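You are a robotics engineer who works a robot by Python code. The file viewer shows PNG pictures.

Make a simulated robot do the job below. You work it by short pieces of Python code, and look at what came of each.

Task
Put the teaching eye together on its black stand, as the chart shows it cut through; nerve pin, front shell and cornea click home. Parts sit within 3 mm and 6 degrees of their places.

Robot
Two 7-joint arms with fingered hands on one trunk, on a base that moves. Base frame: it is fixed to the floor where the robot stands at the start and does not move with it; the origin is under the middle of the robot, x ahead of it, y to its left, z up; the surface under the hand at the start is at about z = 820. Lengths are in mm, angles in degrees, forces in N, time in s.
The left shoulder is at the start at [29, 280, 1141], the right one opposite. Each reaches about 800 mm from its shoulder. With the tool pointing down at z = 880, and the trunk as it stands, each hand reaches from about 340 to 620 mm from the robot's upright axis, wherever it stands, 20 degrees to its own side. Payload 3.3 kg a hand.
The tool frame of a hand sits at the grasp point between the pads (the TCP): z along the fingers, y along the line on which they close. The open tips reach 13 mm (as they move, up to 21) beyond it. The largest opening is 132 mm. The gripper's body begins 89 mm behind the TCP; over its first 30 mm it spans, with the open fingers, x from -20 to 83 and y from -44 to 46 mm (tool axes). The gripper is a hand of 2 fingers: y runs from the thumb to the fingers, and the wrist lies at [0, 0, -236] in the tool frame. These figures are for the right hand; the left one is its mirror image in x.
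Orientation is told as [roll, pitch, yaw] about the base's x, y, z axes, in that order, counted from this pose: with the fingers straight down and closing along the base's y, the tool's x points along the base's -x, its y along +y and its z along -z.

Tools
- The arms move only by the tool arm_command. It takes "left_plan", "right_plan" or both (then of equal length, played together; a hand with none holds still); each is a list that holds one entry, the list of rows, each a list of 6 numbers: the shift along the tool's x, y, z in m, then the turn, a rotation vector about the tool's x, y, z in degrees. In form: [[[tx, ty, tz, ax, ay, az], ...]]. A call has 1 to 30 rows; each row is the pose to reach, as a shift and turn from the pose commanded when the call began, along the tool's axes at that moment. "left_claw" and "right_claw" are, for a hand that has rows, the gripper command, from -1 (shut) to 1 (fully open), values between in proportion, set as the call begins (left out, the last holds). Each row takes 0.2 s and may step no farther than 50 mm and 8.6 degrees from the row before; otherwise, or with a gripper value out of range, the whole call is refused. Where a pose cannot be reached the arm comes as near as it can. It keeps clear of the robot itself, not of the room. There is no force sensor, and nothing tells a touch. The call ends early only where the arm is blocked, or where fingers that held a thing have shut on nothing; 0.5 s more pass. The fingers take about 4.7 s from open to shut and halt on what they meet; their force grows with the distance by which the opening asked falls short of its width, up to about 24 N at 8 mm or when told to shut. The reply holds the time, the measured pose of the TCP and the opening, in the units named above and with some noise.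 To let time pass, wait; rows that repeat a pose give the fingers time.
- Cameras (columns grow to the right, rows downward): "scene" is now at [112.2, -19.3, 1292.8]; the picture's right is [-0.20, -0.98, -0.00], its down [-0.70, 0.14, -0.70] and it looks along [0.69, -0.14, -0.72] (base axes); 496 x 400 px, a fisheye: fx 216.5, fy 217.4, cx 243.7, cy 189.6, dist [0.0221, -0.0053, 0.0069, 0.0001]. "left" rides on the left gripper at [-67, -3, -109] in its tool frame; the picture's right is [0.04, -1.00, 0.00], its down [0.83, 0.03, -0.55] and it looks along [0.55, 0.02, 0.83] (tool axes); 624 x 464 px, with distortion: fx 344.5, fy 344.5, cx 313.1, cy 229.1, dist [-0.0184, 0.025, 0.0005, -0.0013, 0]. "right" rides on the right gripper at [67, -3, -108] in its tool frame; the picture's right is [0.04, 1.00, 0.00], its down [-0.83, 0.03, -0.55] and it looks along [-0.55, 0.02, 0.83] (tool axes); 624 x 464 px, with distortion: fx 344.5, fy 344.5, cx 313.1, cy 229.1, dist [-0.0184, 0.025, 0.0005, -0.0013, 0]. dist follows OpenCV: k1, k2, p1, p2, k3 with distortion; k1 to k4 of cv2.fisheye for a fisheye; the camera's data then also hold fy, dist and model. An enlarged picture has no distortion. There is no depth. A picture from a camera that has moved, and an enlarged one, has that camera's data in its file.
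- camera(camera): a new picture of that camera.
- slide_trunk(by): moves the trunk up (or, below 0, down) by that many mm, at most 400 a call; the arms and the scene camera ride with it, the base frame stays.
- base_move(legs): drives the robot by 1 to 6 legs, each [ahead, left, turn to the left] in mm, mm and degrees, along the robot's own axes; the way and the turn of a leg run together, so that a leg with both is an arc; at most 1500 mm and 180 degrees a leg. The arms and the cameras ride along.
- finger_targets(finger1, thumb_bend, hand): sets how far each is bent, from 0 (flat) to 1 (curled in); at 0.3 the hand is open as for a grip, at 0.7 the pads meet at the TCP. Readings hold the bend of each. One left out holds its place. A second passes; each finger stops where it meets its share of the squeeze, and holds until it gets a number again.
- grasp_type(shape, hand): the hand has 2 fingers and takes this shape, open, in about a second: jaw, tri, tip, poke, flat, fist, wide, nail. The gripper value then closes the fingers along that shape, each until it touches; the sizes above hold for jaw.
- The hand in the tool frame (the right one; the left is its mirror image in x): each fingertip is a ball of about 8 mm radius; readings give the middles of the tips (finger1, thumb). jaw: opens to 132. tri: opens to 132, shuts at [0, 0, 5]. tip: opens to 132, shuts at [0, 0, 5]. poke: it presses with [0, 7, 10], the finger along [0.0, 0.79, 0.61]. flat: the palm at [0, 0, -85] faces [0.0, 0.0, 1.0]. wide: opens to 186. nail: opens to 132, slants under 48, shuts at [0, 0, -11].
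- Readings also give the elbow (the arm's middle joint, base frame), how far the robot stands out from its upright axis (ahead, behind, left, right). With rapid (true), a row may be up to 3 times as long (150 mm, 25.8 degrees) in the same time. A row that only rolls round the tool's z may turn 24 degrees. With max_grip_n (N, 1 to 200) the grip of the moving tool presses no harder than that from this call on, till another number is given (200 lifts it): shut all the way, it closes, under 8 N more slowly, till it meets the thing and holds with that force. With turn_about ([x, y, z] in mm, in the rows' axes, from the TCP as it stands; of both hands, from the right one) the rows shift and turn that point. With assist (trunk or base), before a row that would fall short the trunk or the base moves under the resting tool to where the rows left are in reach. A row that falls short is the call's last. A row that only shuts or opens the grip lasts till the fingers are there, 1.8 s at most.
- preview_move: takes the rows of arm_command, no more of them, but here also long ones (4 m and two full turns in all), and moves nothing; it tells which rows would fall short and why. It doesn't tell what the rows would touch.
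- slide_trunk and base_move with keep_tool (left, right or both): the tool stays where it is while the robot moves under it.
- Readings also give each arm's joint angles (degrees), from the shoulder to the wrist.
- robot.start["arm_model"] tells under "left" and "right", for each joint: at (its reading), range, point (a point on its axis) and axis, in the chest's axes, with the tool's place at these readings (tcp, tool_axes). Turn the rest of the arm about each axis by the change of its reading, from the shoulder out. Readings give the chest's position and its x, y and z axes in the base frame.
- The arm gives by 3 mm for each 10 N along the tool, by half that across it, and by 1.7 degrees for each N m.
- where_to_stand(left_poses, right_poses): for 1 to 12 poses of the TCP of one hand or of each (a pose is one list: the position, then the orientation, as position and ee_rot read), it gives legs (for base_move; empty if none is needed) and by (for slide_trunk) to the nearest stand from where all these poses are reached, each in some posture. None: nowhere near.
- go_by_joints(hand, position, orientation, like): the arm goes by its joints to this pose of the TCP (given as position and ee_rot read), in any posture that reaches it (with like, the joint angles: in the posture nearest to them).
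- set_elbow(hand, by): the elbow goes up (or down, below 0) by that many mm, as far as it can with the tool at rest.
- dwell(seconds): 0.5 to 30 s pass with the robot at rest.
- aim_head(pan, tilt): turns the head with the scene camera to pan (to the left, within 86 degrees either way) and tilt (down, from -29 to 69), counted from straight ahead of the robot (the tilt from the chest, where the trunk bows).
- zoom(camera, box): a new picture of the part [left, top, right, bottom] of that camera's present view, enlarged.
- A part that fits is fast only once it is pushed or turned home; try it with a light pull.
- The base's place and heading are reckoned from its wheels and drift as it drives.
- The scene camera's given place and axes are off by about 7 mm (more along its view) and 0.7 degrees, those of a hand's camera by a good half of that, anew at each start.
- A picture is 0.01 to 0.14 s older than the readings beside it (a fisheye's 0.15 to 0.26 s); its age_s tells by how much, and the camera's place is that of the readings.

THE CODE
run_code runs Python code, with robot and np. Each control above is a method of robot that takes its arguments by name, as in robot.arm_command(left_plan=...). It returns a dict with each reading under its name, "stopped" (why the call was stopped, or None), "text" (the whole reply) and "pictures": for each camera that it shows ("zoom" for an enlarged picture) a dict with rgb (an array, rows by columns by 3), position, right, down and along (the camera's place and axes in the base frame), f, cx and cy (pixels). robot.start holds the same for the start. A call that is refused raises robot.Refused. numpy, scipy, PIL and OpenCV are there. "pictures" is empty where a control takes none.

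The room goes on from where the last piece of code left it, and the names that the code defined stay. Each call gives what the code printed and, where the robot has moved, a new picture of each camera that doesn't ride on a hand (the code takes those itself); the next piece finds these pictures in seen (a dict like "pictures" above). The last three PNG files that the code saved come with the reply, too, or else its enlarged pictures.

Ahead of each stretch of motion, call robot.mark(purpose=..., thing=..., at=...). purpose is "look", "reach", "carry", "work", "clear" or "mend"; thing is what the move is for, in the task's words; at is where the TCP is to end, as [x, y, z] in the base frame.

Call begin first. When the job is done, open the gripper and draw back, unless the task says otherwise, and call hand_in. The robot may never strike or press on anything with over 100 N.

Request:
begin()

```text
The code runs in /workdir/runs/start0.
time_s: 0.0
left_position: [283.3, -3.1, 1108.9]
left_ee_rot: [0.0, 0.1, 0.0]
left_finger_gap: 132.0
left_shape: jaw
left_bend: [0.3, 0.3]
left_fingertips: [[-0.2, 73.5, 5.5], [-0.4, -75.6, 5.3]]
left_joint angles: [149.2, -11.0, -97.1, 79.3, -82.4, 58.0, -89.3]
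left_elbow: [185.4, 197.1, 1372.4]
right_position: [345.4, -392.9, 1093.5]
right_ee_rot: [0.2, 0.1, 0.1]
right_finger_gap: 131.9
right_shape: jaw
right_bend: [0.3, 0.3]
right_fingertips: [[0.4, 74.2, 5.2], [0.0, -74.5, 4.6]]
right_joint angles: [-14.5, 146.5, 29.6, 98.0, -80.2, 52.2, 37.0]
right_elbow: [125.1, -430.4, 1374.7]
trunk travel left (down, up): [-423.0, 338.0]
robot x, y, heading: [-0.2, 1.3, 0.0]
stands out: [394.0, 280.0, 339.0, 507.0]
chest position: [11.9, -1.5, 1140.5]
chest axes: [[0.999, 0.0001, -0.0456], [0.0, 1.0, 0.0018], [0.0456, -0.0018, 0.999]]
head pan, tilt: [-11.3, 45.5]
at 0 s; pictures: scene
```

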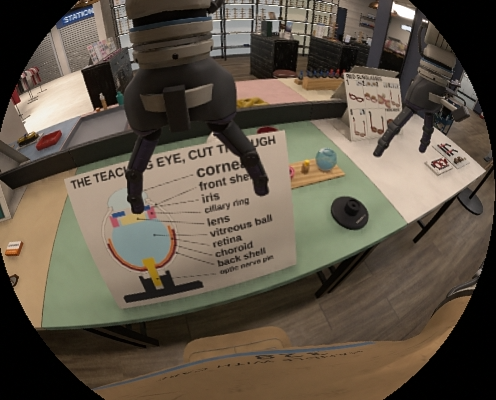

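```python
from PIL import Image
import cv2, json
print(robot.start.keys())
print(robot.start['arm_model'])
def save(p,name):
    Image.fromarray(p['rgb']).save(name)
r=robot.zoom(camera='scene',box=[50,120,310,320])
p=r['pictures']['zoom']; print(p['rgb'].shape,{k:v for k,v in p.items() if k!='rgb'})
save(p,'z1.png')
r=robot.camera(camera='left'); p=r['pictures']['left']; save(p,'l.png'); print({k:v for k,v in p.items() if k!='rgb'})
r=robot.camera(camera='right'); p=r['pictures']['right']; save(p,'r.png'); print({k:v for k,v in p.items() if k!='rgb'})
```

```text
dict_keys(['stopped', 'text', 'time_s', 'left_position', 'left_ee_rot', 'left_finger_gap', 'left_shape', 'left_bend', 'left_fingertips', 'left_joint angles', 'left_elbow', 'right_position', 'right_ee_rot', 'right_finger_gap', 'right_shape', 'right_bend', 'right_fingertips', 'right_joint angles', 'right_elbow', 'trunk travel left (down, up)', 'robot x, y, heading', 'stands out', 'chest position', 'chest axes', 'head pan, tilt', 'pictures', 'arm_model'])
{'left': {'at': [149.23, -11.0, -97.09, 79.29, -82.39, 57.99, -89.25], 'range': [[-66.0, 170.0], [-23.0, 147.0], [-147.0, 147.0], [2.0, 144.0], [-84.0, 84.0], [-115.0, 115.0], [-172.0, 172.0]], 'point': [[16.6, 216.2, 0.4], [16.6, 282.3, 0.3], [60.3, 265.7, 74.2], [162.4, 199.5, 240.1], [196.6, 2.8, 252.3], [258.3, 2.0, 217.7], [260.9, 1.8, 162.8]], 'axis': [[-0.0001, -1.0, 0.0018], [-0.8607, 0.001, 0.5091], [-0.4997, 0.1894, -0.8452], [0.8661, 0.1203, -0.4851], [-0.4892, 0.0049, -0.8722], [0.0131, 0.9999, -0.0017], [-0.0474, 0.0023, 0.9989]], 'slides': [False, False, False, False, False, False, False], 'tcp': [269.5, 1.4, -18.4], 'tool_axes': [[-0.9989, 0.0, -0.0474], [0.0001, 1.0, -0.0023], [0.0474, -0.0023, -0.9989]]}, 'right': {'at': [-14.49, 146.5, 29.64, 98.0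, -80.18, 52.17, 37.0], 'range': [[-66.0, 170.0], [-23.0, 147.0], [-147.0, 147.0], [2.0, 144.0], [-84.0, 84.0], [-115.0, 115.0], [-172.0, 172.0]], 'point': [[16.6, -212.1, 1.2], [16.6, -278.2, 1.3], [34.6, -326.2, 72.0], [102.4, -426.8, 238.3], [284.5, -344.5, 248.4], [320.1, -389.3, 206.8], [322.7, -389.5, 151.8]], 'axis': [[-0.0001, -1.0, 0.0018], [-0.9689, 0.0005, 0.2474], [0.2063, -0.5505, 0.809], [-0.3605, 0.7259, 0.5858], [0.3309, -0.4877, 0.8079], [0.7979, 0.6017, 0.0364], [0.0477, -0.0027, -0.9989]], 'slides': [False, False, False, False, False, False, False], 'tcp': [331.4, -389.9, -29.3], 'tool_axes': [[-0.9989, 0.0001, -0.0477], [0.0002, 1.0, -0.0027], [0.0477, -0.0027, -0.9989]]}}
(496, 496, 3) {'position': array([ 112.2,  -19.3, 1292.8]), 'right': array([-0.1964, -0.9805, -0.0012]), 'down': array([-0.7013,  0.1413, -0.6987]), 'along': array([ 0.6853, -0.1364, -0.7154]), 'f': 275.3, 'cx': 397.2, 'cy': 177.0, 'age_s': 0.16}
{'position': array([ 350.4,   -3.5, 1218.2]), 'right': array([-4.010e-02, -9.992e-01, -1.000e-04]), 'down': array([-0.8317,  0.0334,  0.5542]), 'along': array([-0.5538,  0.0223, -0.8324]), 'f': 344.5, 'cx': 313.1, 'cy': 229.1, 'fy': 344.5, 'dist': array([-0.0184,  0.025 ,  0.0005, -0.0013,  0.    ]), 'model': 'radial', 'age_s': 0.037}
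{'position': array([ 277.5, -397.3, 1203.6]), 'right': array([-0.0423,  0.9991,  0.0013]), 'down': array([0.8333, 0.0346, 0.5517]), 'along': array([ 0.5512,  0.0244, -0.834 ]), 'f': 344.5, 'cx': 313.1, 'cy': 229.1, 'fy': 344.5, 'dist': array([-0.0184,  0.025 ,  0.0005, -0.0013,  0.    ]), 'model': 'radial', 'age_s': 0.031}
at 0 s; pictures: z1.png, l.png, r.png
```

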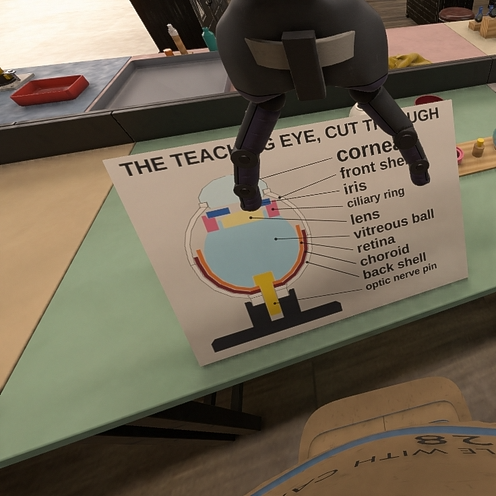

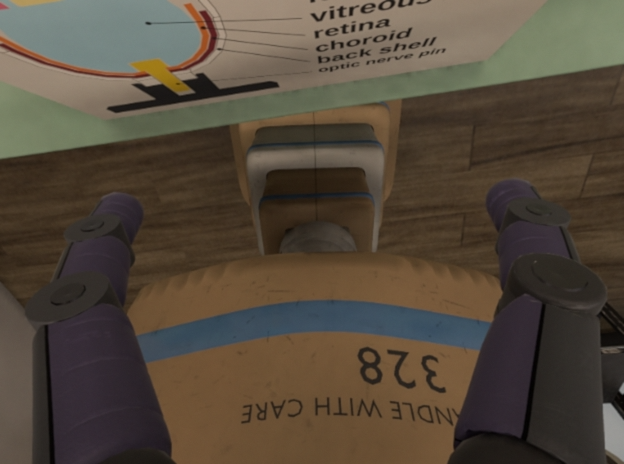

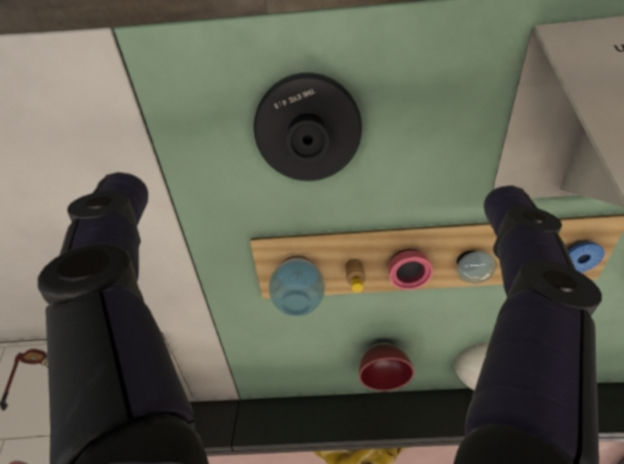

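```python
def Z(cam,box,name):
    r=robot.zoom(camera=cam,box=box); p=r['pictures']['zoom']; save(p,name); return p
p=Z('scene',[95,175,215,310],'z1.png')
Image.fromarray(p['rgb']).resize((992,992),Image.LANCZOS).save('z1.png')
p=Z('right',[240,190,440,390],'z2.png')
p=Z('right',[424,200,624,400],'z3.png')
```

```text
at 0 s; pictures: z1.png, z2.png, z3.png
```

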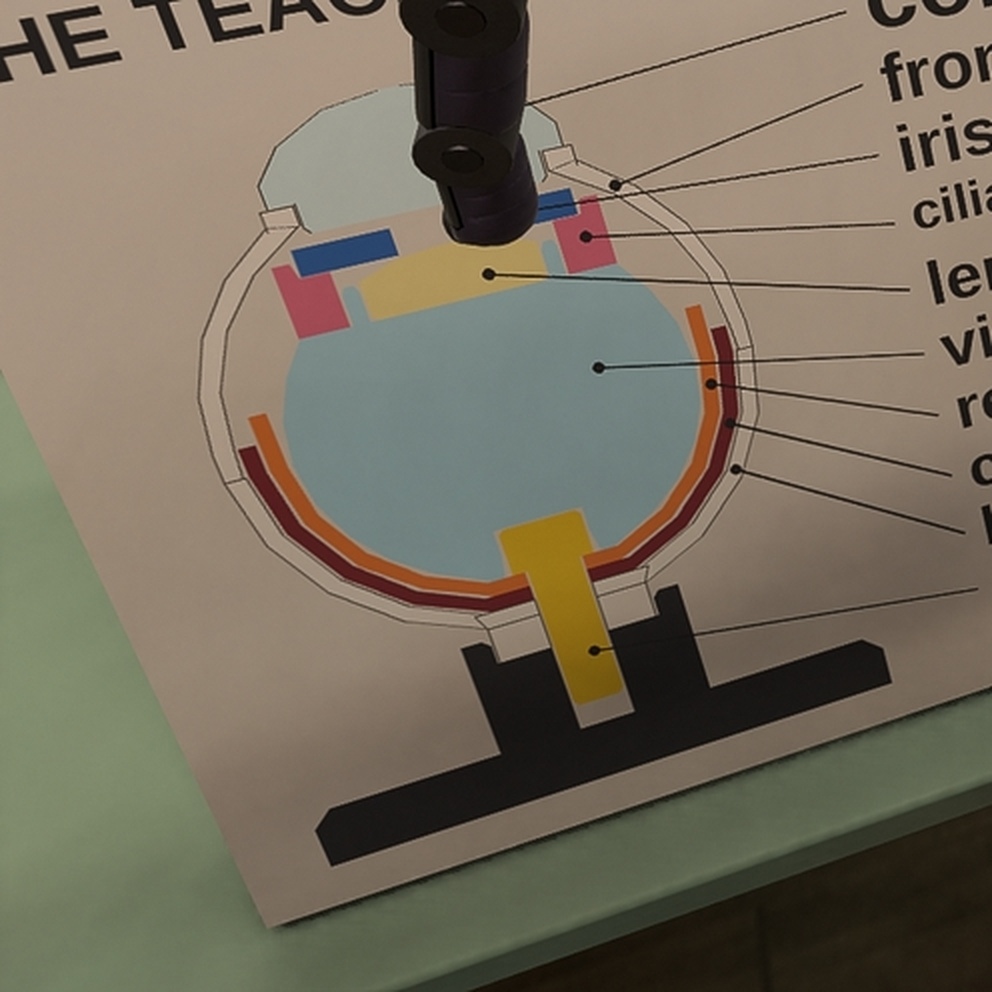

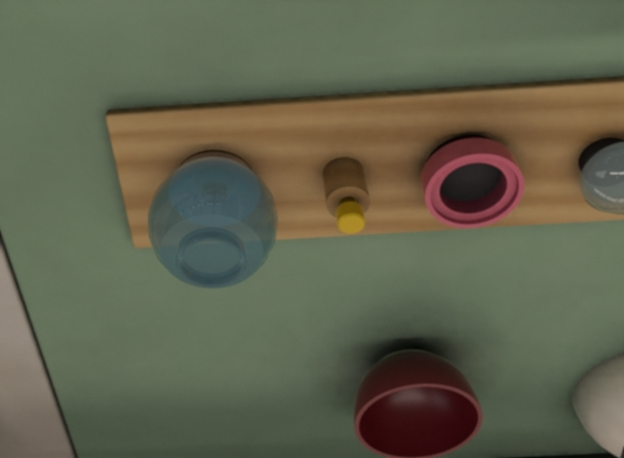

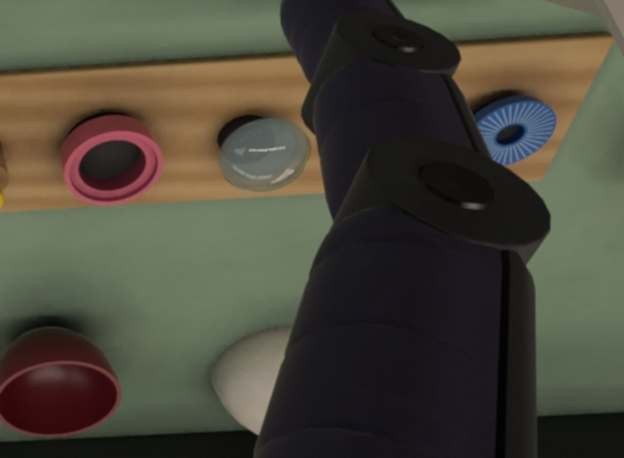

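```python
from scipy.spatial.transform import Rotation as Rot
def ray(p,u,v):
    f=p['f']; fy=p.get('fy',f)
    pt=np.array([[[u,v]]],float)
    K=np.array([[f,0,p['cx']],[0,fy,p['cy']],[0,0,1.]])
    if 'dist' in p and p.get('model')=='radial':
        x,y=cv2.undistortPoints(pt,K,np.array(p['dist'],float))[0,0]
    elif 'dist' in p:
        x,y=cv2.fisheye.undistortPoints(pt,K,np.array(p['dist'],float))[0,0]
    else:
        x,y=(u-p['cx'])/f,(v-p['cy'])/fy
    d=x*np.array(p['right'])+y*np.array(p['down'])+np.array(p['along'])
    return np.array(p['position'],float),d/np.linalg.norm(d)
def onz(p,u,v,z):
    o,d=ray(p,u,v); return o+d*(z-o[2])/d[2]
def proj(p,X):
    X=np.atleast_2d(np.array(X,float))
    Rm=np.array([p['right'],p['down'],p['along']])
    c=(X-p['position'])@Rm.T
    f=p['f']; fy=p.get('fy',f)
    K=np.array([[f,0,p['cx']],[0,fy,p['cy']],[0,0,1.]])
    if 'dist' in p and p.get('model')=='radial':
        return cv2.projectPoints(c.reshape(-1,1,3),np.zeros(3),np.zeros(3),K,np.array(p['dist'],float))[0][:,0]
    elif 'dist' in p:
        return cv2.fisheye.projectPoints(c.reshape(-1,1,3),np.zeros(3),np.zeros(3),K,np.array(p['dist'],float))[0][:,0]
    return np.c_[f*c[:,0]/c[:,2]+p['cx'],fy*c[:,1]/c[:,2]+p['cy']]
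def tri(obs):
    A=np.zeros((3,3));b=np.zeros(3)
    rs=[ray(*o) for o in obs]
    for o,d in rs:
        M=np.eye(3)-np.outer(d,d);A+=M;b+=M@o
    X=np.linalg.solve(A,b)
    return X,[float(np.linalg.norm(np.cross(X-o,d))) for o,d in rs]
np.set_printoptions(precision=2,suppress=True,linewidth=160)
def C(cam,name=None):
    p=robot.camera(camera=cam)['pictures'][cam]
    if name: save(p,name)
    return p
S0=C('scene'); R0=C('right'); L0=C('left')
print(S0.get('model'))
for n,(u,v,z) in dict(stand=(308,126,828),standtop=(308,139,845),vit=(297,286,860),pin=(357,288,865),ring=(410,271,850),cornea=(477,266,850),iris=(585,256,845),chor=(386,373,855),white=(480,365,835),tray1=(251,238,828),tray2=(263,297,828),tray3=(622,216,828),edge1=(112,28,820),edge2=(500,0,820),chart1=(535,27,820),chart2=(495,185,820),back1=(240,400,820),back2=(620,383,820)).items():
    print(n,onz(R0,u,v,z))
for n,(u,v,z) in dict(stand=(350,213,828),vit=(326,158,860),pin=(306,162,865),c1=(124,308,820),c2=(297,265,820),e1=(42,328,820),e2=(408,224,820)).items():
    print('S',n,onz(S0,u,v,z))
p=Z('scene',[250,110,380,240],'z1.png');S0z=p
Image.fromarray(p['rgb']).resize((992,992),Image.LANCZOS).save('z1.png')
p=Z('right',[240,65,380,190],'z2.png');R0z=p
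```

```text
fisheye
stand [ 390.98 -397.55  828.  ]
standtop [ 399.74 -397.07  845.  ]
vit [ 597.01 -404.95  860.  ]
pin [ 592.73 -325.03  865.  ]
ring [ 573.14 -254.11  850.  ]
cornea [ 560.94 -166.29  850.  ]
iris [542.03 -25.35 845.  ]
chor [ 793.03 -251.98  855.  ]
white [793.35 -82.77 835.  ]
tray1 [ 543.33 -468.2   828.  ]
tray2 [ 651.14 -456.36  828.  ]
tray3 [489.1    7.65 828.  ]
edge1 [ 307.05 -588.98  820.  ]
edge2 [ 268.75 -223.11  820.  ]
chart1 [ 288.71 -182.    820.  ]
chart2 [ 456.26 -163.84  820.  ]
back1 [ 944.85 -514.07  820.  ]
back2 [854.41 207.94 820.  ]
S stand [ 402.61 -393.98  828.  ]
S vit [ 619.89 -411.25  860.  ]
S pin [ 604.86 -325.02  865.  ]
S c1 [250.13 232.35 820.  ]
S c2 [ 295.02 -184.76  820.  ]
S e1 [186.65 488.62 820.  ]
S e2 [ 313.21 -590.51  820.  ]
at 0 s; pictures: z1.png, z2.png
```

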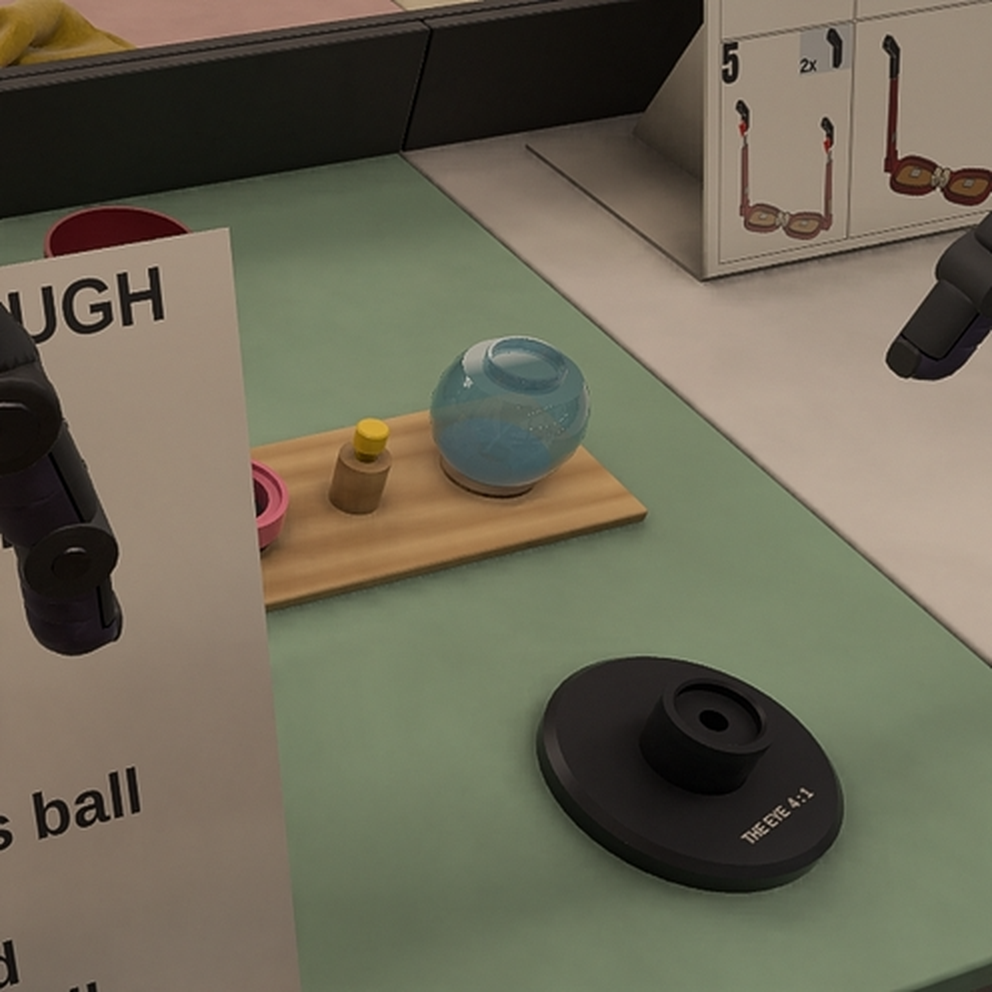

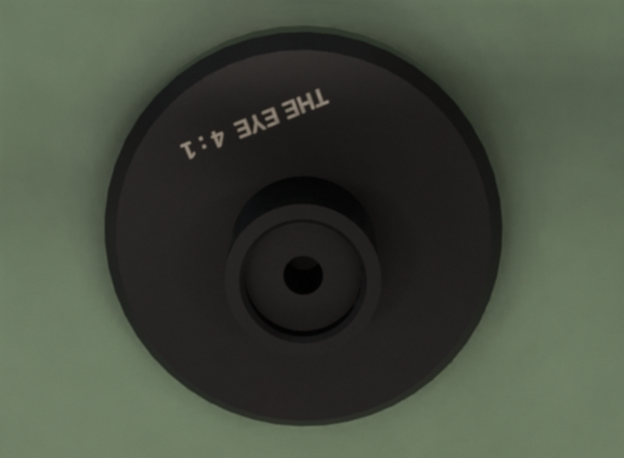

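```python
from scipy.optimize import least_squares
Sc=Z('scene',[50,120,310,320],'z1.png')
# corners in Sc: BL (201,366), BR (469,277), TR (452,99), TL (102,160)
BL=onz(Sc,201,366,820);BR=onz(Sc,469,277,820)
ex=(BR-BL);W=np.linalg.norm(ex);ex/=W
n=np.cross([0,0,1],ex)
def res(q):
    up=q[0]*n+np.array([0,0,q[1]])
    return np.r_[proj(Sc,BL+up)[0]-[102,160],proj(Sc,BR+up)[0]-[452,99]]
s=least_squares(res,[50,200]);print(BL,BR,W,n,s.x,s.fun)
up=s.x[0]*n+np.array([0,0,s.x[1]]);H=np.linalg.norm(up);ey=up/H
print('top',BL+up,BR+up,H)
Sd=Z('scene',[95,175,215,310],'z1.png')
def rect(p,o,ex,ey,x0,x1,y0,y1,s):
    xs=np.arange(x0,x1,1/s);ys=np.arange(y1,y0,-1/s)
    X,Y=np.meshgrid(xs,ys)
    P=o+X[...,None]*ex+Y[...,None]*ey
    uv=proj(p,P.reshape(-1,3)).reshape(X.shape+(2,)).astype(np.float32)
    return cv2.remap(p['rgb'],uv[...,0],uv[...,1],cv2.INTER_CUBIC)
im=rect(Sd,BL,ex,ey,0,210,0,240,5)
Image.fromarray(im).save('z1.png')
print(onz(L0,315,100,300),onz(S0,240,330,300))
```

```text
[248.32 241.76 820.  ] [ 297.19 -185.5   820.  ] 430.0372203470099 [ 0.99  0.11 -0.  ] [153.49 266.41] [ 0.15  0.12  0.24 -0.26]
top [ 400.81  259.2  1086.41] [ 449.69 -168.05 1086.41] 307.4615913037835
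[137.3    0.07 300.  ] [246.08 -28.77 300.  ]
at 0 s; pictures: z1.png
```

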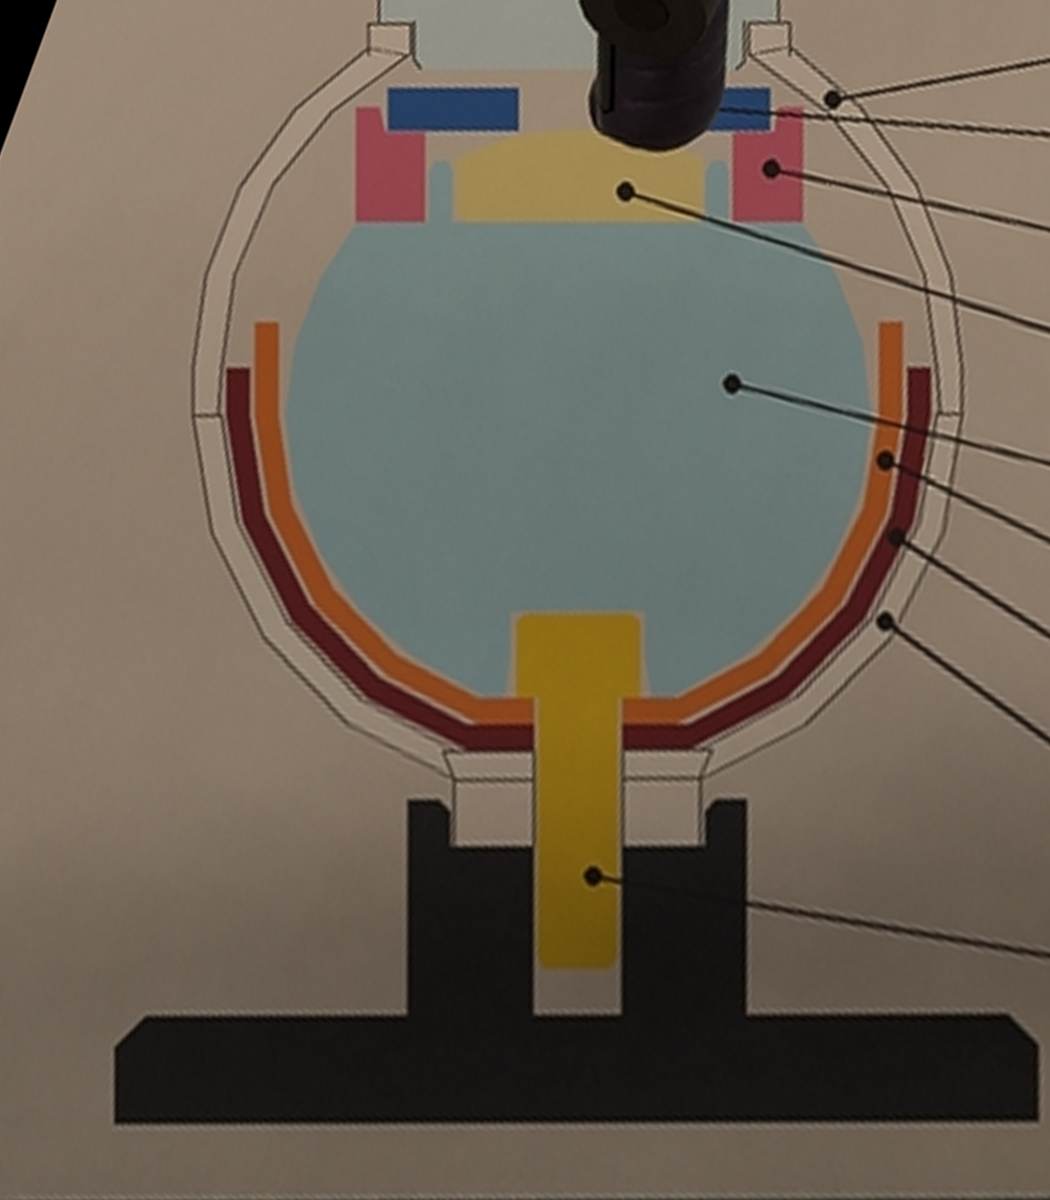

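```python
p=Z('scene',[90,90,300,200],'z1.png')
Image.fromarray(p['rgb']).resize((p['rgb'].shape[1]*2,p['rgb'].shape[0]*2),Image.LANCZOS).save('z1.png')
p=Z('scene',[150,220,440,400],'z2.png')
Image.fromarray(p['rgb']).resize((p['rgb'].shape[1]*2,p['rgb'].shape[0]*2),Image.LANCZOS).save('z2.png')
for poses in ([[398,-395,900,0,0,0]],[[775,-252,865,0,0,0]],[[775,-252,865,0,0,0],[398,-395,900,0,0,0]],[[760,-83,865,0,0,0]],[[740,85,865,0,0,0]],[[775,-252,865,0,-30,0]],[[610,-410,865,0,0,0],[545,-25,850,0,0,0],[398,-395,900,0,0,0]]):
    r=robot.where_to_stand(right_poses=poses); print(poses,r['text'])
```

```text
[[398, -395, 900, 0, 0, 0]] legs: []
by: 0.0
[[775, -252, 865, 0, 0, 0]] legs: [[75.0, -75.0, 0.0], [0.0, 0.0, 60.0]]
by: 0.0
[[775, -252, 865, 0, 0, 0], [398, -395, 900, 0, 0, 0]] legs: [[75.0, -75.0, 0.0], [0.0, 0.0, 60.0]]
by: 100.0
[[760, -83, 865, 0, 0, 0]] legs: [[75.0, 0.0, 0.0], [0.0, 0.0, 60.0]]
by: 0.0
[[740, 85, 865, 0, 0, 0]] legs: [[75.0, 75.0, 0.0], [0.0, 0.0, 60.0]]
by: 0.0
[[775, -252, 865, 0, -30, 0]] legs: [[75.0, 0.0, 0.0], [0.0, 0.0, 30.0]]
by: 0.0
[[610, -410, 865, 0, 0, 0], [545, -25, 850, 0, 0, 0], [398, -395, 900, 0, 0, 0]] legs: [[75.0, 0.0, 0.0], [0.0, 0.0, 15.0]]
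by: 0.0
at 0 s; pictures: scene, z1.png, z2.png
```

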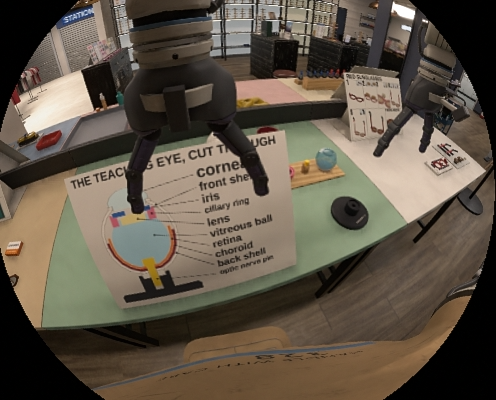

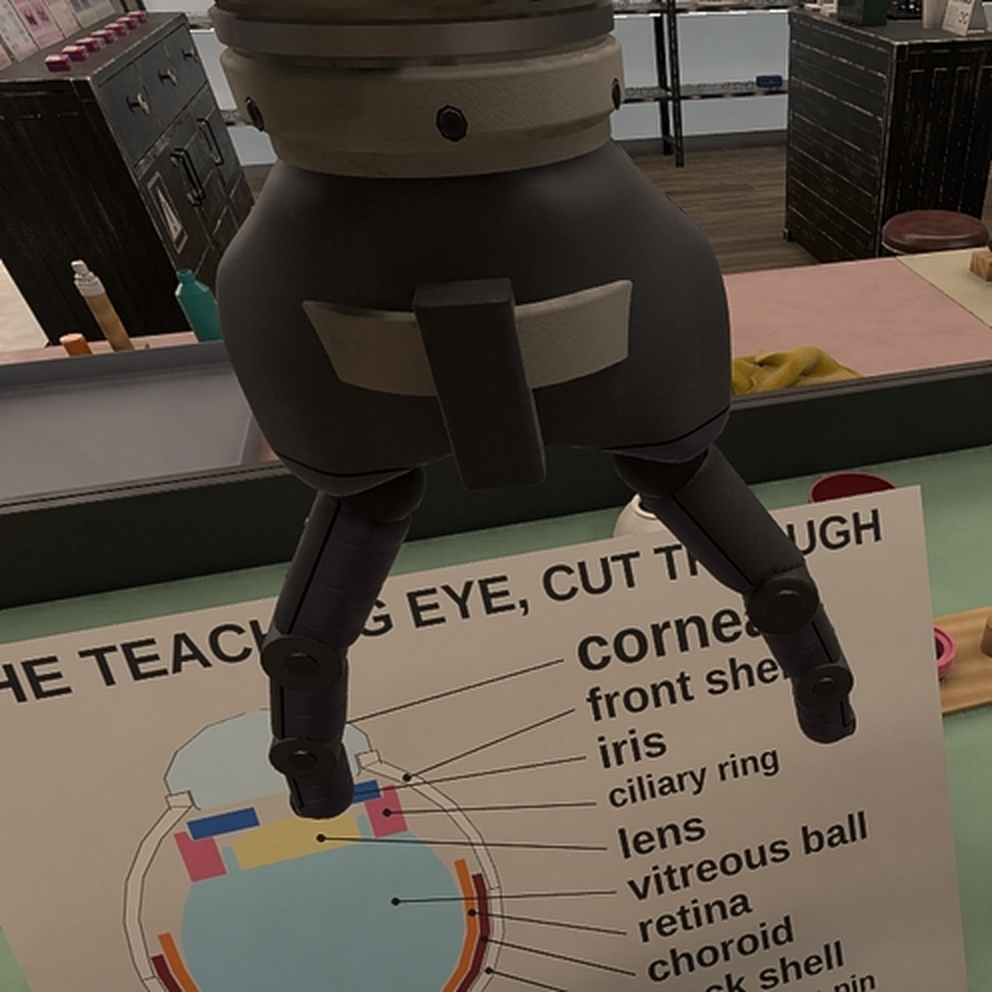

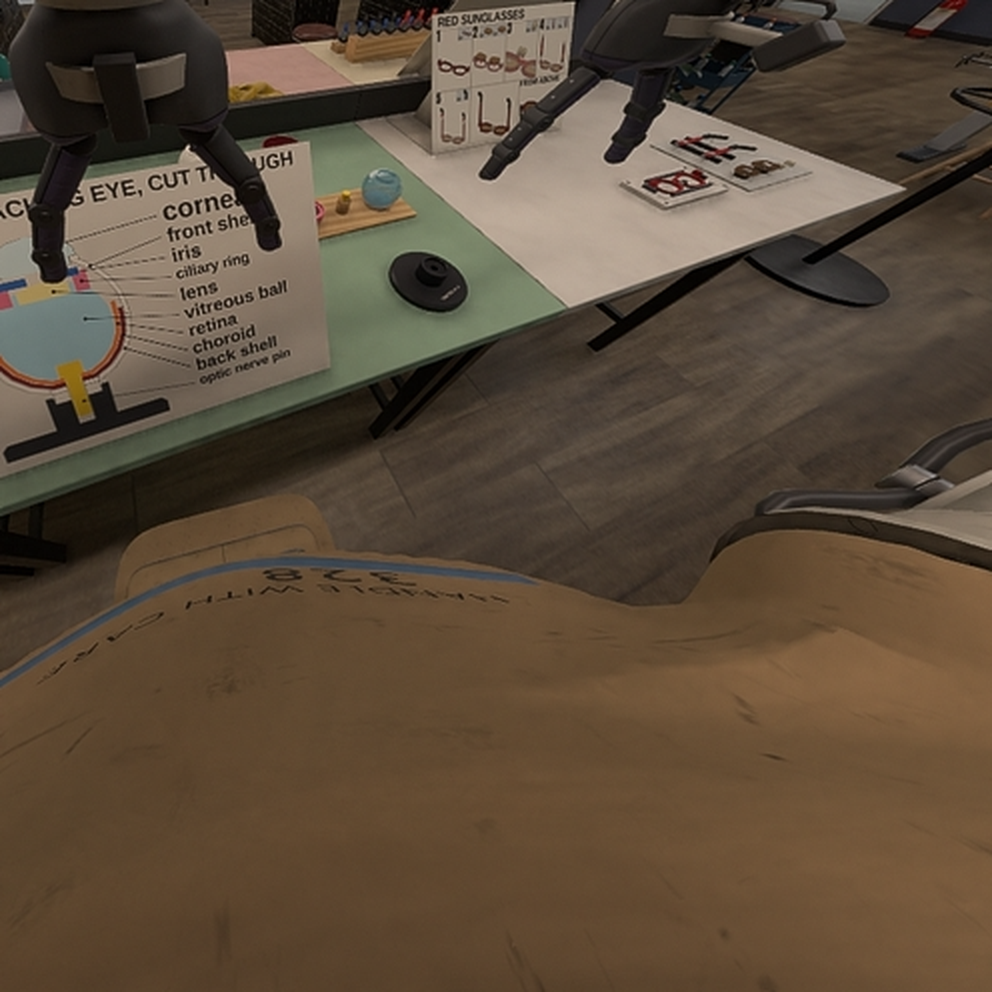

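```python
p=Z('right',[544,150,624,400],'z1.png')
p=Z('right',[470,0,624,230],'z2.png')
print(onz(R0,620,255,820),onz(R0,623,300,820),onz(R0,623,350,820),onz(R0,510,350,820),onz(R0,595,350,820),onz(R0,575,195,820))
AM=robot.start['arm_model']
def fk(hand,q,pts=False):
    m=AM[hand];R=np.eye(3);t=np.zeros(3);P=[];Ax=[]
    for i in range(7):
        a=np.array(m['axis'][i]);a=a/np.linalg.norm(a);c=np.array(m['point'][i])
        P.append(R@c+t);Ax.append(R@a)
        Ri=Rot.from_rotvec(a*np.radians(q[i]-m['at'][i])).as_matrix()
        t=R@(c-Ri@c)+t;R=R@Ri
    T=R@np.array(m['tcp'])+t;RT=R@np.array(m['tool_axes']).T
    return (T,RT,np.array(P),np.array(Ax)) if pts else (T,RT)
for h in ('left','right'):
    print(fk(h,np.zeros(7),True))
r=robot.preview_move(right_plan=[[[-0.2,0,0.2,0,0,0]]]);print(r)
```

```text
[556.55  48.02 820.  ] [642.25  99.04 820.  ] [759.74 162.68 820.  ] [770.07 -30.64 820.  ] [762.72 116.   820.  ] [465.75 -58.43 820.  ]
(array([  18.89,  280.76, -796.07]), array([[ 0.,  1.,  0.],
       [ 1., -0., -0.],
       [-0.,  0., -1.]]), array([[  16.6 ,  216.2 ,    0.4 ],
       [  16.62,  282.3 ,    0.27],
       [  16.87,  282.1 ,  -87.18],
       [  45.78,  281.72, -290.87],
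       [  18.  ,  281.32, -488.96],
       [  18.19,  281.12, -559.7 ],
       [  18.35,  281.1 , -614.66]]), array([[-0., -1.,  0.],
       [ 1., -0.,  0.],
       [-0.,  0.,  1.],
       [-0., -1.,  0.],
       [ 1., -0.,  0.],
       [-0., -1.,  0.],
       [-0.,  0.,  1.]]))
(array([  18.96, -279.68, -795.12]), array([[ 0.,  1.,  0.],
       [ 1., -0., -0.],
       [-0.,  0., -1.]]), array([[  16.6 , -212.1 ,    1.2 ],
       [  16.6 , -278.2 ,    1.3 ],
       [  16.83, -278.45,  -86.03],
       [  45.7 , -278.79, -289.84],
       [  18.01, -279.17, -488.  ],
       [  18.19, -279.24, -558.75],
       [  18.33, -279.29, -613.81]]), array([[-0., -1.,  0.],
       [-1.,  0., -0.],
       [ 0., -0., -1.],
       [-0., -1.,  0.],
       [-1.,  0., -0.],
       [-0., -1.,  0.],
       [ 0., -0., -1.]]))
{'stopped': None, 'text': 'right hand would fall short: row 1 (row 1: joint 2, 5 at its end (1 is at the shoulder); short by 118.0 mm and 1.0 degrees; another posture of the arm reaches the last pose; with assist the robot looks for a place from which the rows are in reach)\nright fingertips at the last pose, as now bent (base frame): [[544.0, -319.0, 890.0], [544.0, -467.0, 890.0]]', 'right hand would fall short': 'row 1 (row 1: joint 2, 5 at its end (1 is at the shoulder); short by 118.0 mm and 1.0 degrees; another posture of the arm reaches the last pose; with assist the robot looks for a place from which the rows are in reach)', 'right fingertips at the last pose, as now bent (base frame)': [[544.0, -319.0, 890.0], [544.0, -467.0, 890.0]], 'pictures': {}}
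at 0 s; pictures: scene, z1.png, z2.png
```

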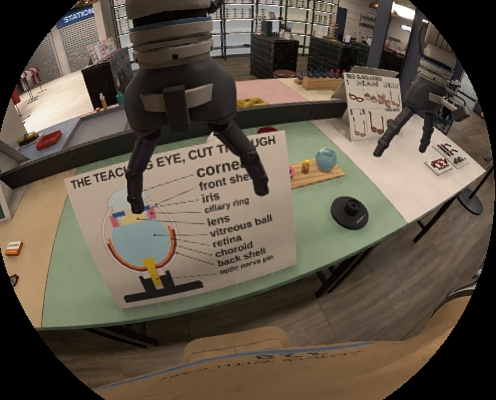

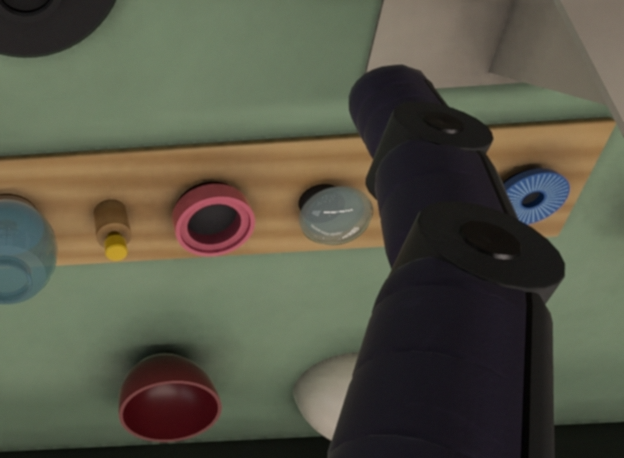

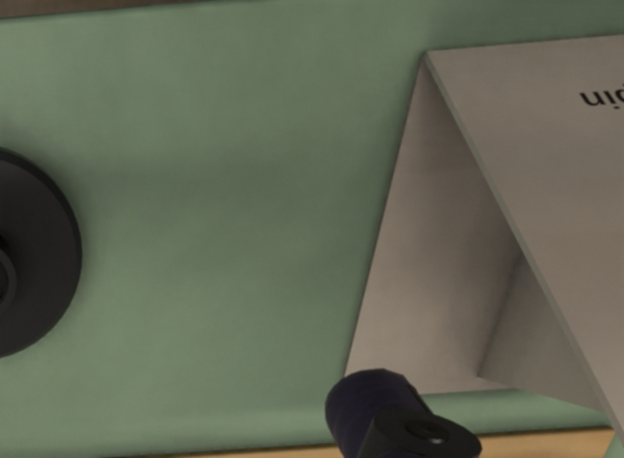

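```python
robot.mark(purpose='look',thing='back shell and retina behind the chart',at=[345,-393,1293])
st=robot.slide_trunk(by=200);print(st['text'])
S1=C('scene');R1=C('right','r.png');L1=C('left','l.png')
S1z=Z('scene',[100,120,340,280],'z1.png')
Image.fromarray(S1z['rgb']).resize((992,992),Image.LANCZOS).save('z1.png')
```

```text
time_s: 2.9
left_position: [284.4, -3.0, 1308.8]
left_ee_rot: [0.1, 0.1, 0.0]
left_finger_gap: 132.0
left_shape: jaw
left_bend: [0.3, 0.3]
left_fingertips: [[-0.2, 73.5, 5.5], [-0.4, -75.6, 5.3]]
left_joint angles: [151.2, -10.9, -105.2, 81.6, -69.7, 63.1, -84.0]
left_elbow: [164.9, 196.9, 1583.6]
right_position: [346.2, -394.4, 1291.9]
right_ee_rot: [0.2, 0.1, 0.1]
right_finger_gap: 131.9
right_shape: jaw
right_bend: [0.3, 0.3]
right_fingertips: [[0.4, 74.2, 5.2], [0.0, -74.5, 4.6]]
right_joint angles: [-19.4, 146.3, 31.7, 95.4, -82.2, 51.2, 35.3]
right_elbow: [127.0, -427.1, 1569.9]
trunk travel left (down, up): [-623.0, 138.0]
robot x, y, heading: [-0.2, 1.3, 0.0]
stands out: [395.0, 280.0, 339.0, 507.0]
chest position: [4.2, -1.7, 1341.0]
chest axes: [[1.0, 0.0, -0.0061], [0.0, 1.0, 0.0019], [0.0061, -0.0019, 1.0]]
head pan, tilt: [-11.3, 45.5]
at 3 s; pictures: scene, r.png, l.png, z1.png
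```

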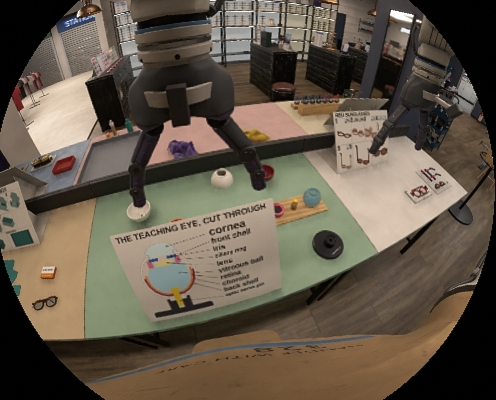

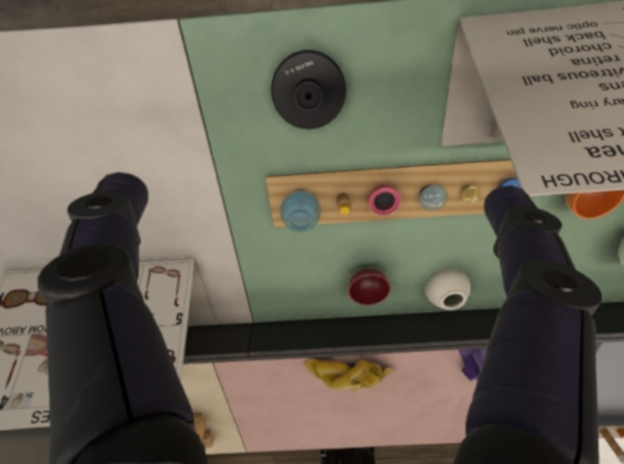

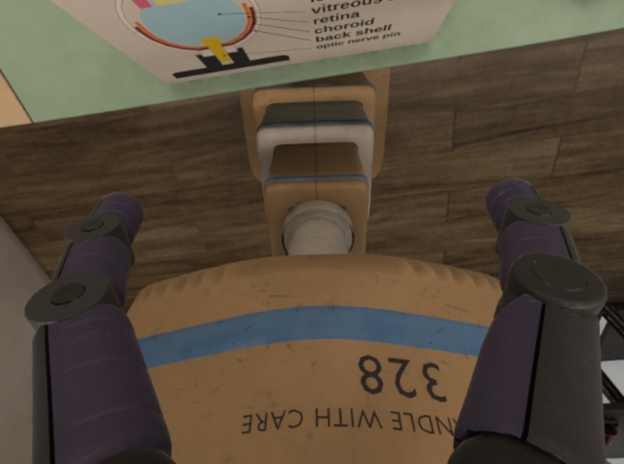

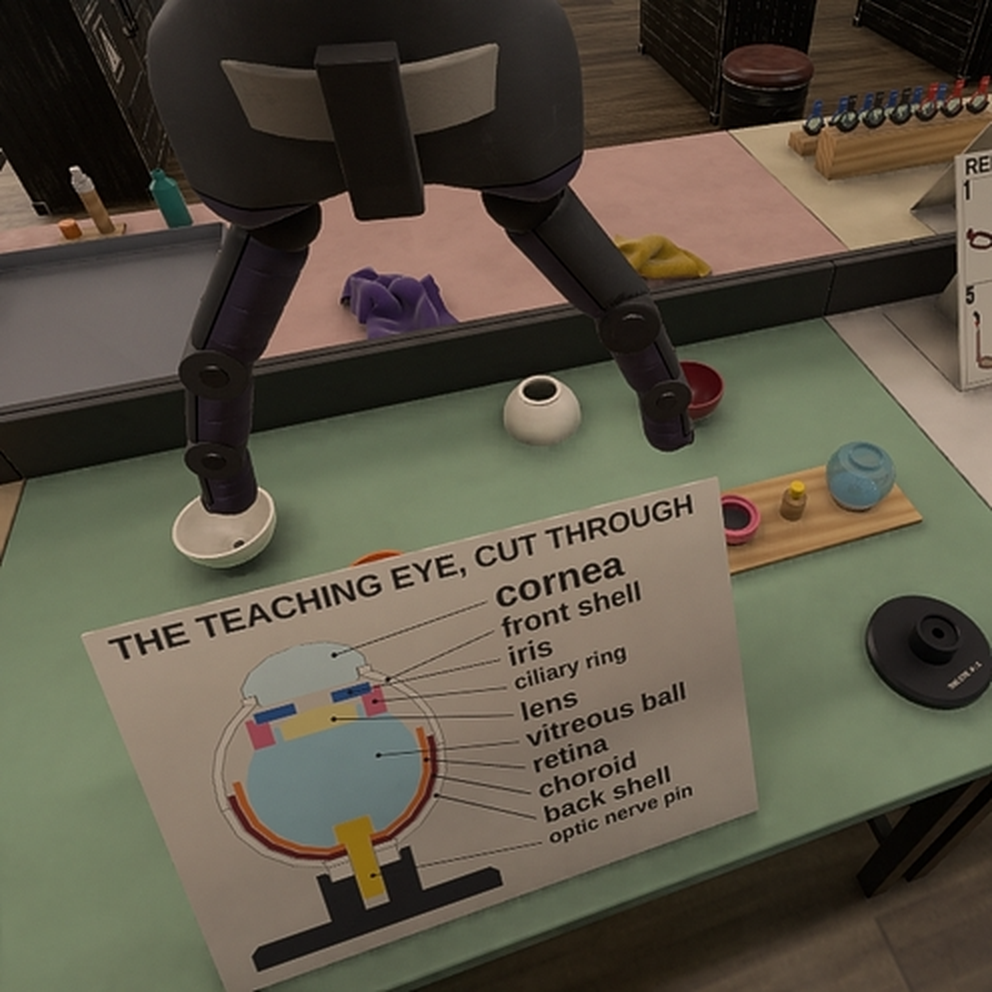

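```python
def up2(p,name,k=2):
    Image.fromarray(p['rgb']).resize((int(p['rgb'].shape[1]*k),int(p['rgb'].shape[0]*k)),Image.LANCZOS).save(name)
Se=Z('scene',[130,236,215,321],'z1.png')
im=rect(Se,BL,ex,ey,10,220,60,290,5)
Image.fromarray(im).save('z1.png')
R1a=Z('right',[270,165,410,265],'z2.png');up2(R1a,'z2.png')
R1b=Z('right',[400,150,540,250],'z3.png');up2(R1b,'z3.png')
print(onz(S1z,224/2,522/2,876),onz(S1z,541/2,389/2,871),onz(R1,597,202,872),onz(R1,454,300,871),onz(R1,369,290,870))
```

```text
[665.02 290.18 876.  ] [815.82 -65.32 871.  ] [551.01 118.46 872.  ] [799.68 -69.48 871.  ] [ 778.11 -256.62  870.  ]
at 3 s; pictures: z1.png, z2.png, z3.png
```

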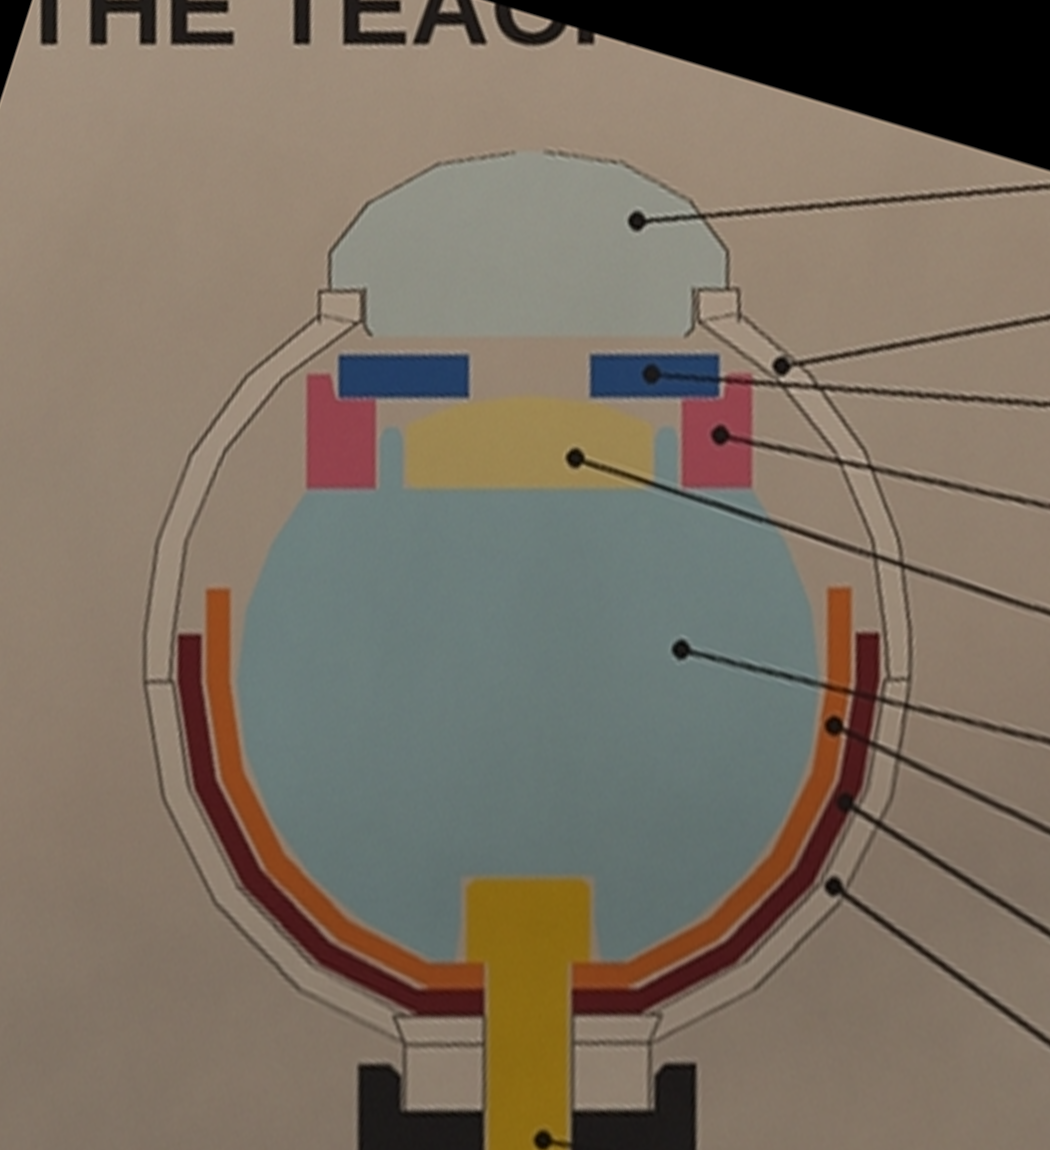

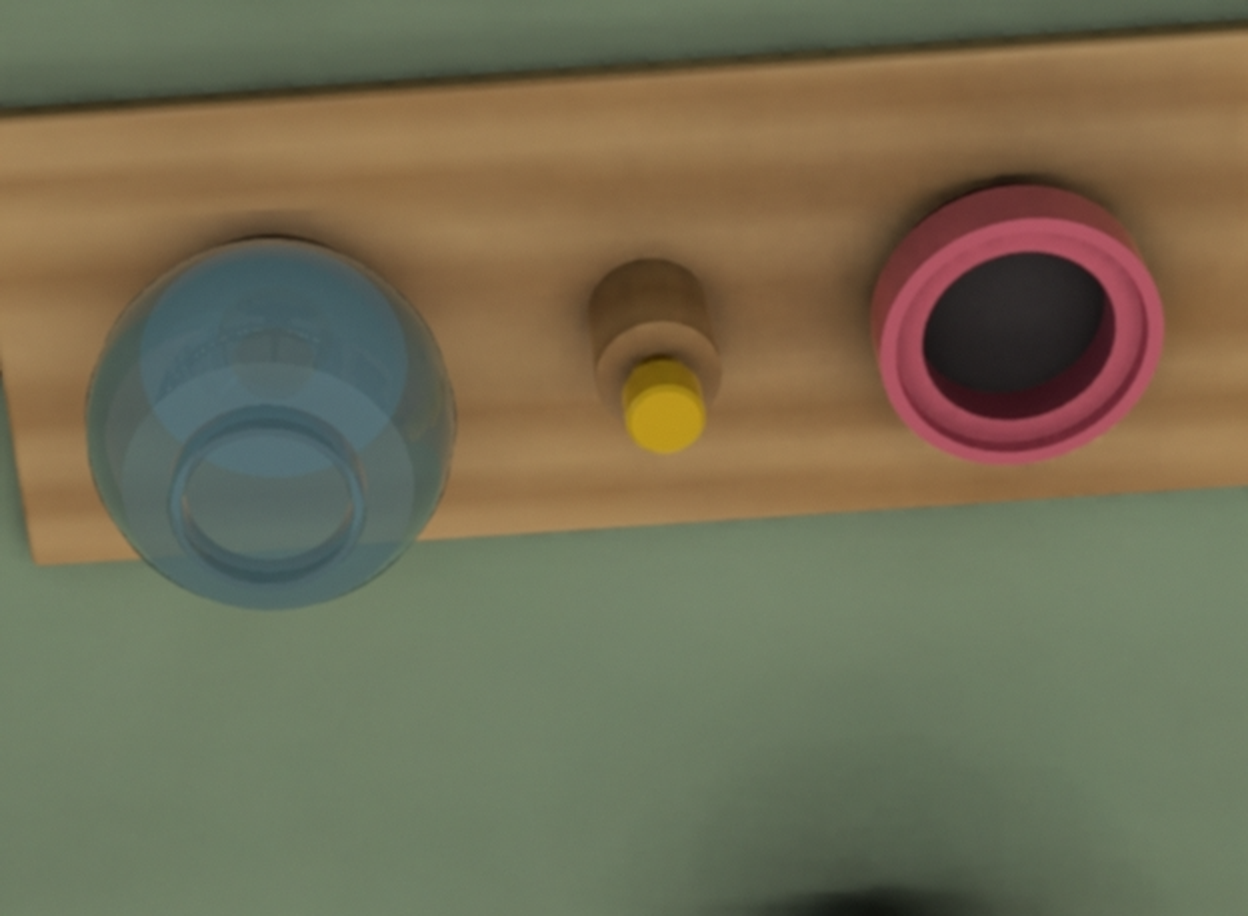

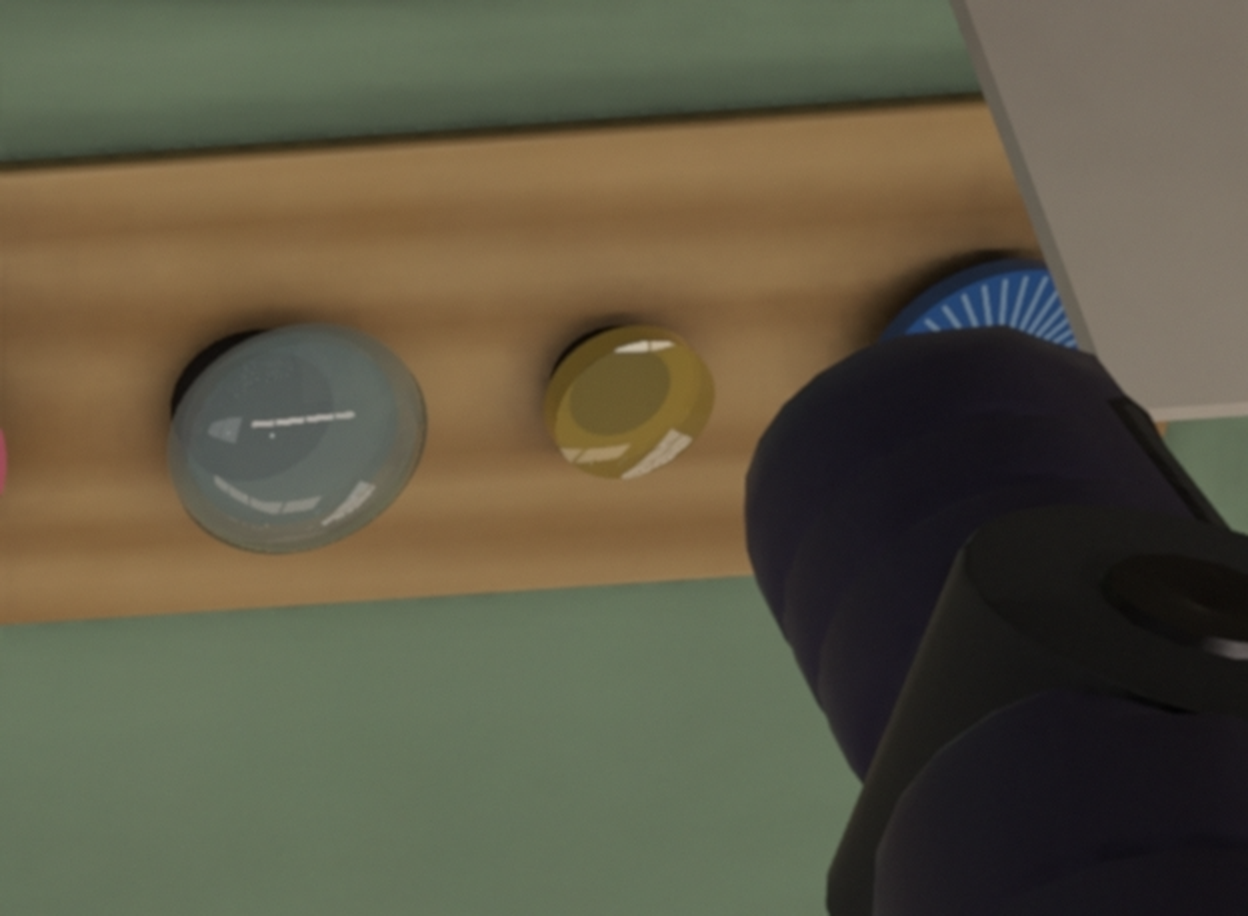

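```python
import time
t=time.time()
for hand in ('right','left'):
  for P in ([655,285,880],[551,118,875],[800,-70,840],[778,-257,875],[830,-257,875],[870,-257,875],[850,-400,875],[880,-550,875],[900,-700,875]):
    r=robot.where_to_stand(**{hand+'_poses':[P+[0,0,0]]}); print(hand,P,r['text'].replace('\n',' '))
print(time.time()-t)
L1z=Z('left',[200,50,430,270],'z1.png');up2(L1z,'z1.png')
```

```text
right [655, 285, 880] legs: [[75.0, 150.0, 0.0], [0.0, 0.0, 60.0]] by: -100.0
right [551, 118, 875] legs: [[75.0, 75.0, 0.0], [0.0, 0.0, 30.0]] by: -100.0
right [800, -70, 840] legs: [[75.0, -75.0, 0.0], [0.0, 0.0, 90.0]] by: -200.0
right [778, -257, 875] legs: [[75.0, -75.0, 0.0], [0.0, 0.0, 60.0]] by: -200.0
right [830, -257, 875] legs: [[150.0, -225.0, 0.0], [0.0, 0.0, 60.0]] by: -200.0
right [870, -257, 875] legs: [[150.0, -225.0, 0.0], [0.0, 0.0, 60.0]] by: -200.0
right [850, -400, 875] legs: [[150.0, -225.0, 0.0], [0.0, 0.0, 60.0]] by: -200.0
right [880, -550, 875] legs: [[150.0, -300.0, 0.0], [0.0, 0.0, 60.0]] by: -200.0
right [900, -700, 875] legs: [[225.0, -975.0, 0.0], [0.0, 0.0, 90.0]] by: -200.0
left [655, 285, 880] legs: [[75.0, 0.0, 0.0], [0.0, 0.0, -30.0]] by: -100.0
left [551, 118, 875] legs: [[75.0, 0.0, 0.0], [0.0, 0.0, -15.0]] by: -100.0
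left [800, -70, 840] legs: [[75.0, 0.0, 0.0], [0.0, 0.0, -90.0]] by: -200.0
left [778, -257, 875] legs: [[75.0, -75.0, 0.0], [0.0, 0.0, -90.0]] by: -200.0
left [830, -257, 875] legs: [[150.0, -300.0, 0.0], [0.0, 0.0, -60.0]] by: -200.0
left [870, -257, 875] legs: [[150.0, -300.0, 0.0], [0.0, 0.0, -60.0]] by: -200.0
left [850, -400, 875] legs: [[150.0, -300.0, 0.0], [0.0, 0.0, -90.0]] by: -200.0
left [880, -550, 875] legs: [[150.0, -300.0, 0.0], [0.0, 0.0, -90.0]] by: -200.0
left [900, -700, 875] legs: [[225.0, -975.0, 0.0], [0.0, 0.0, -60.0]] by: -200.0
13.363939762115479
at 3 s; pictures: scene, z1.png
```

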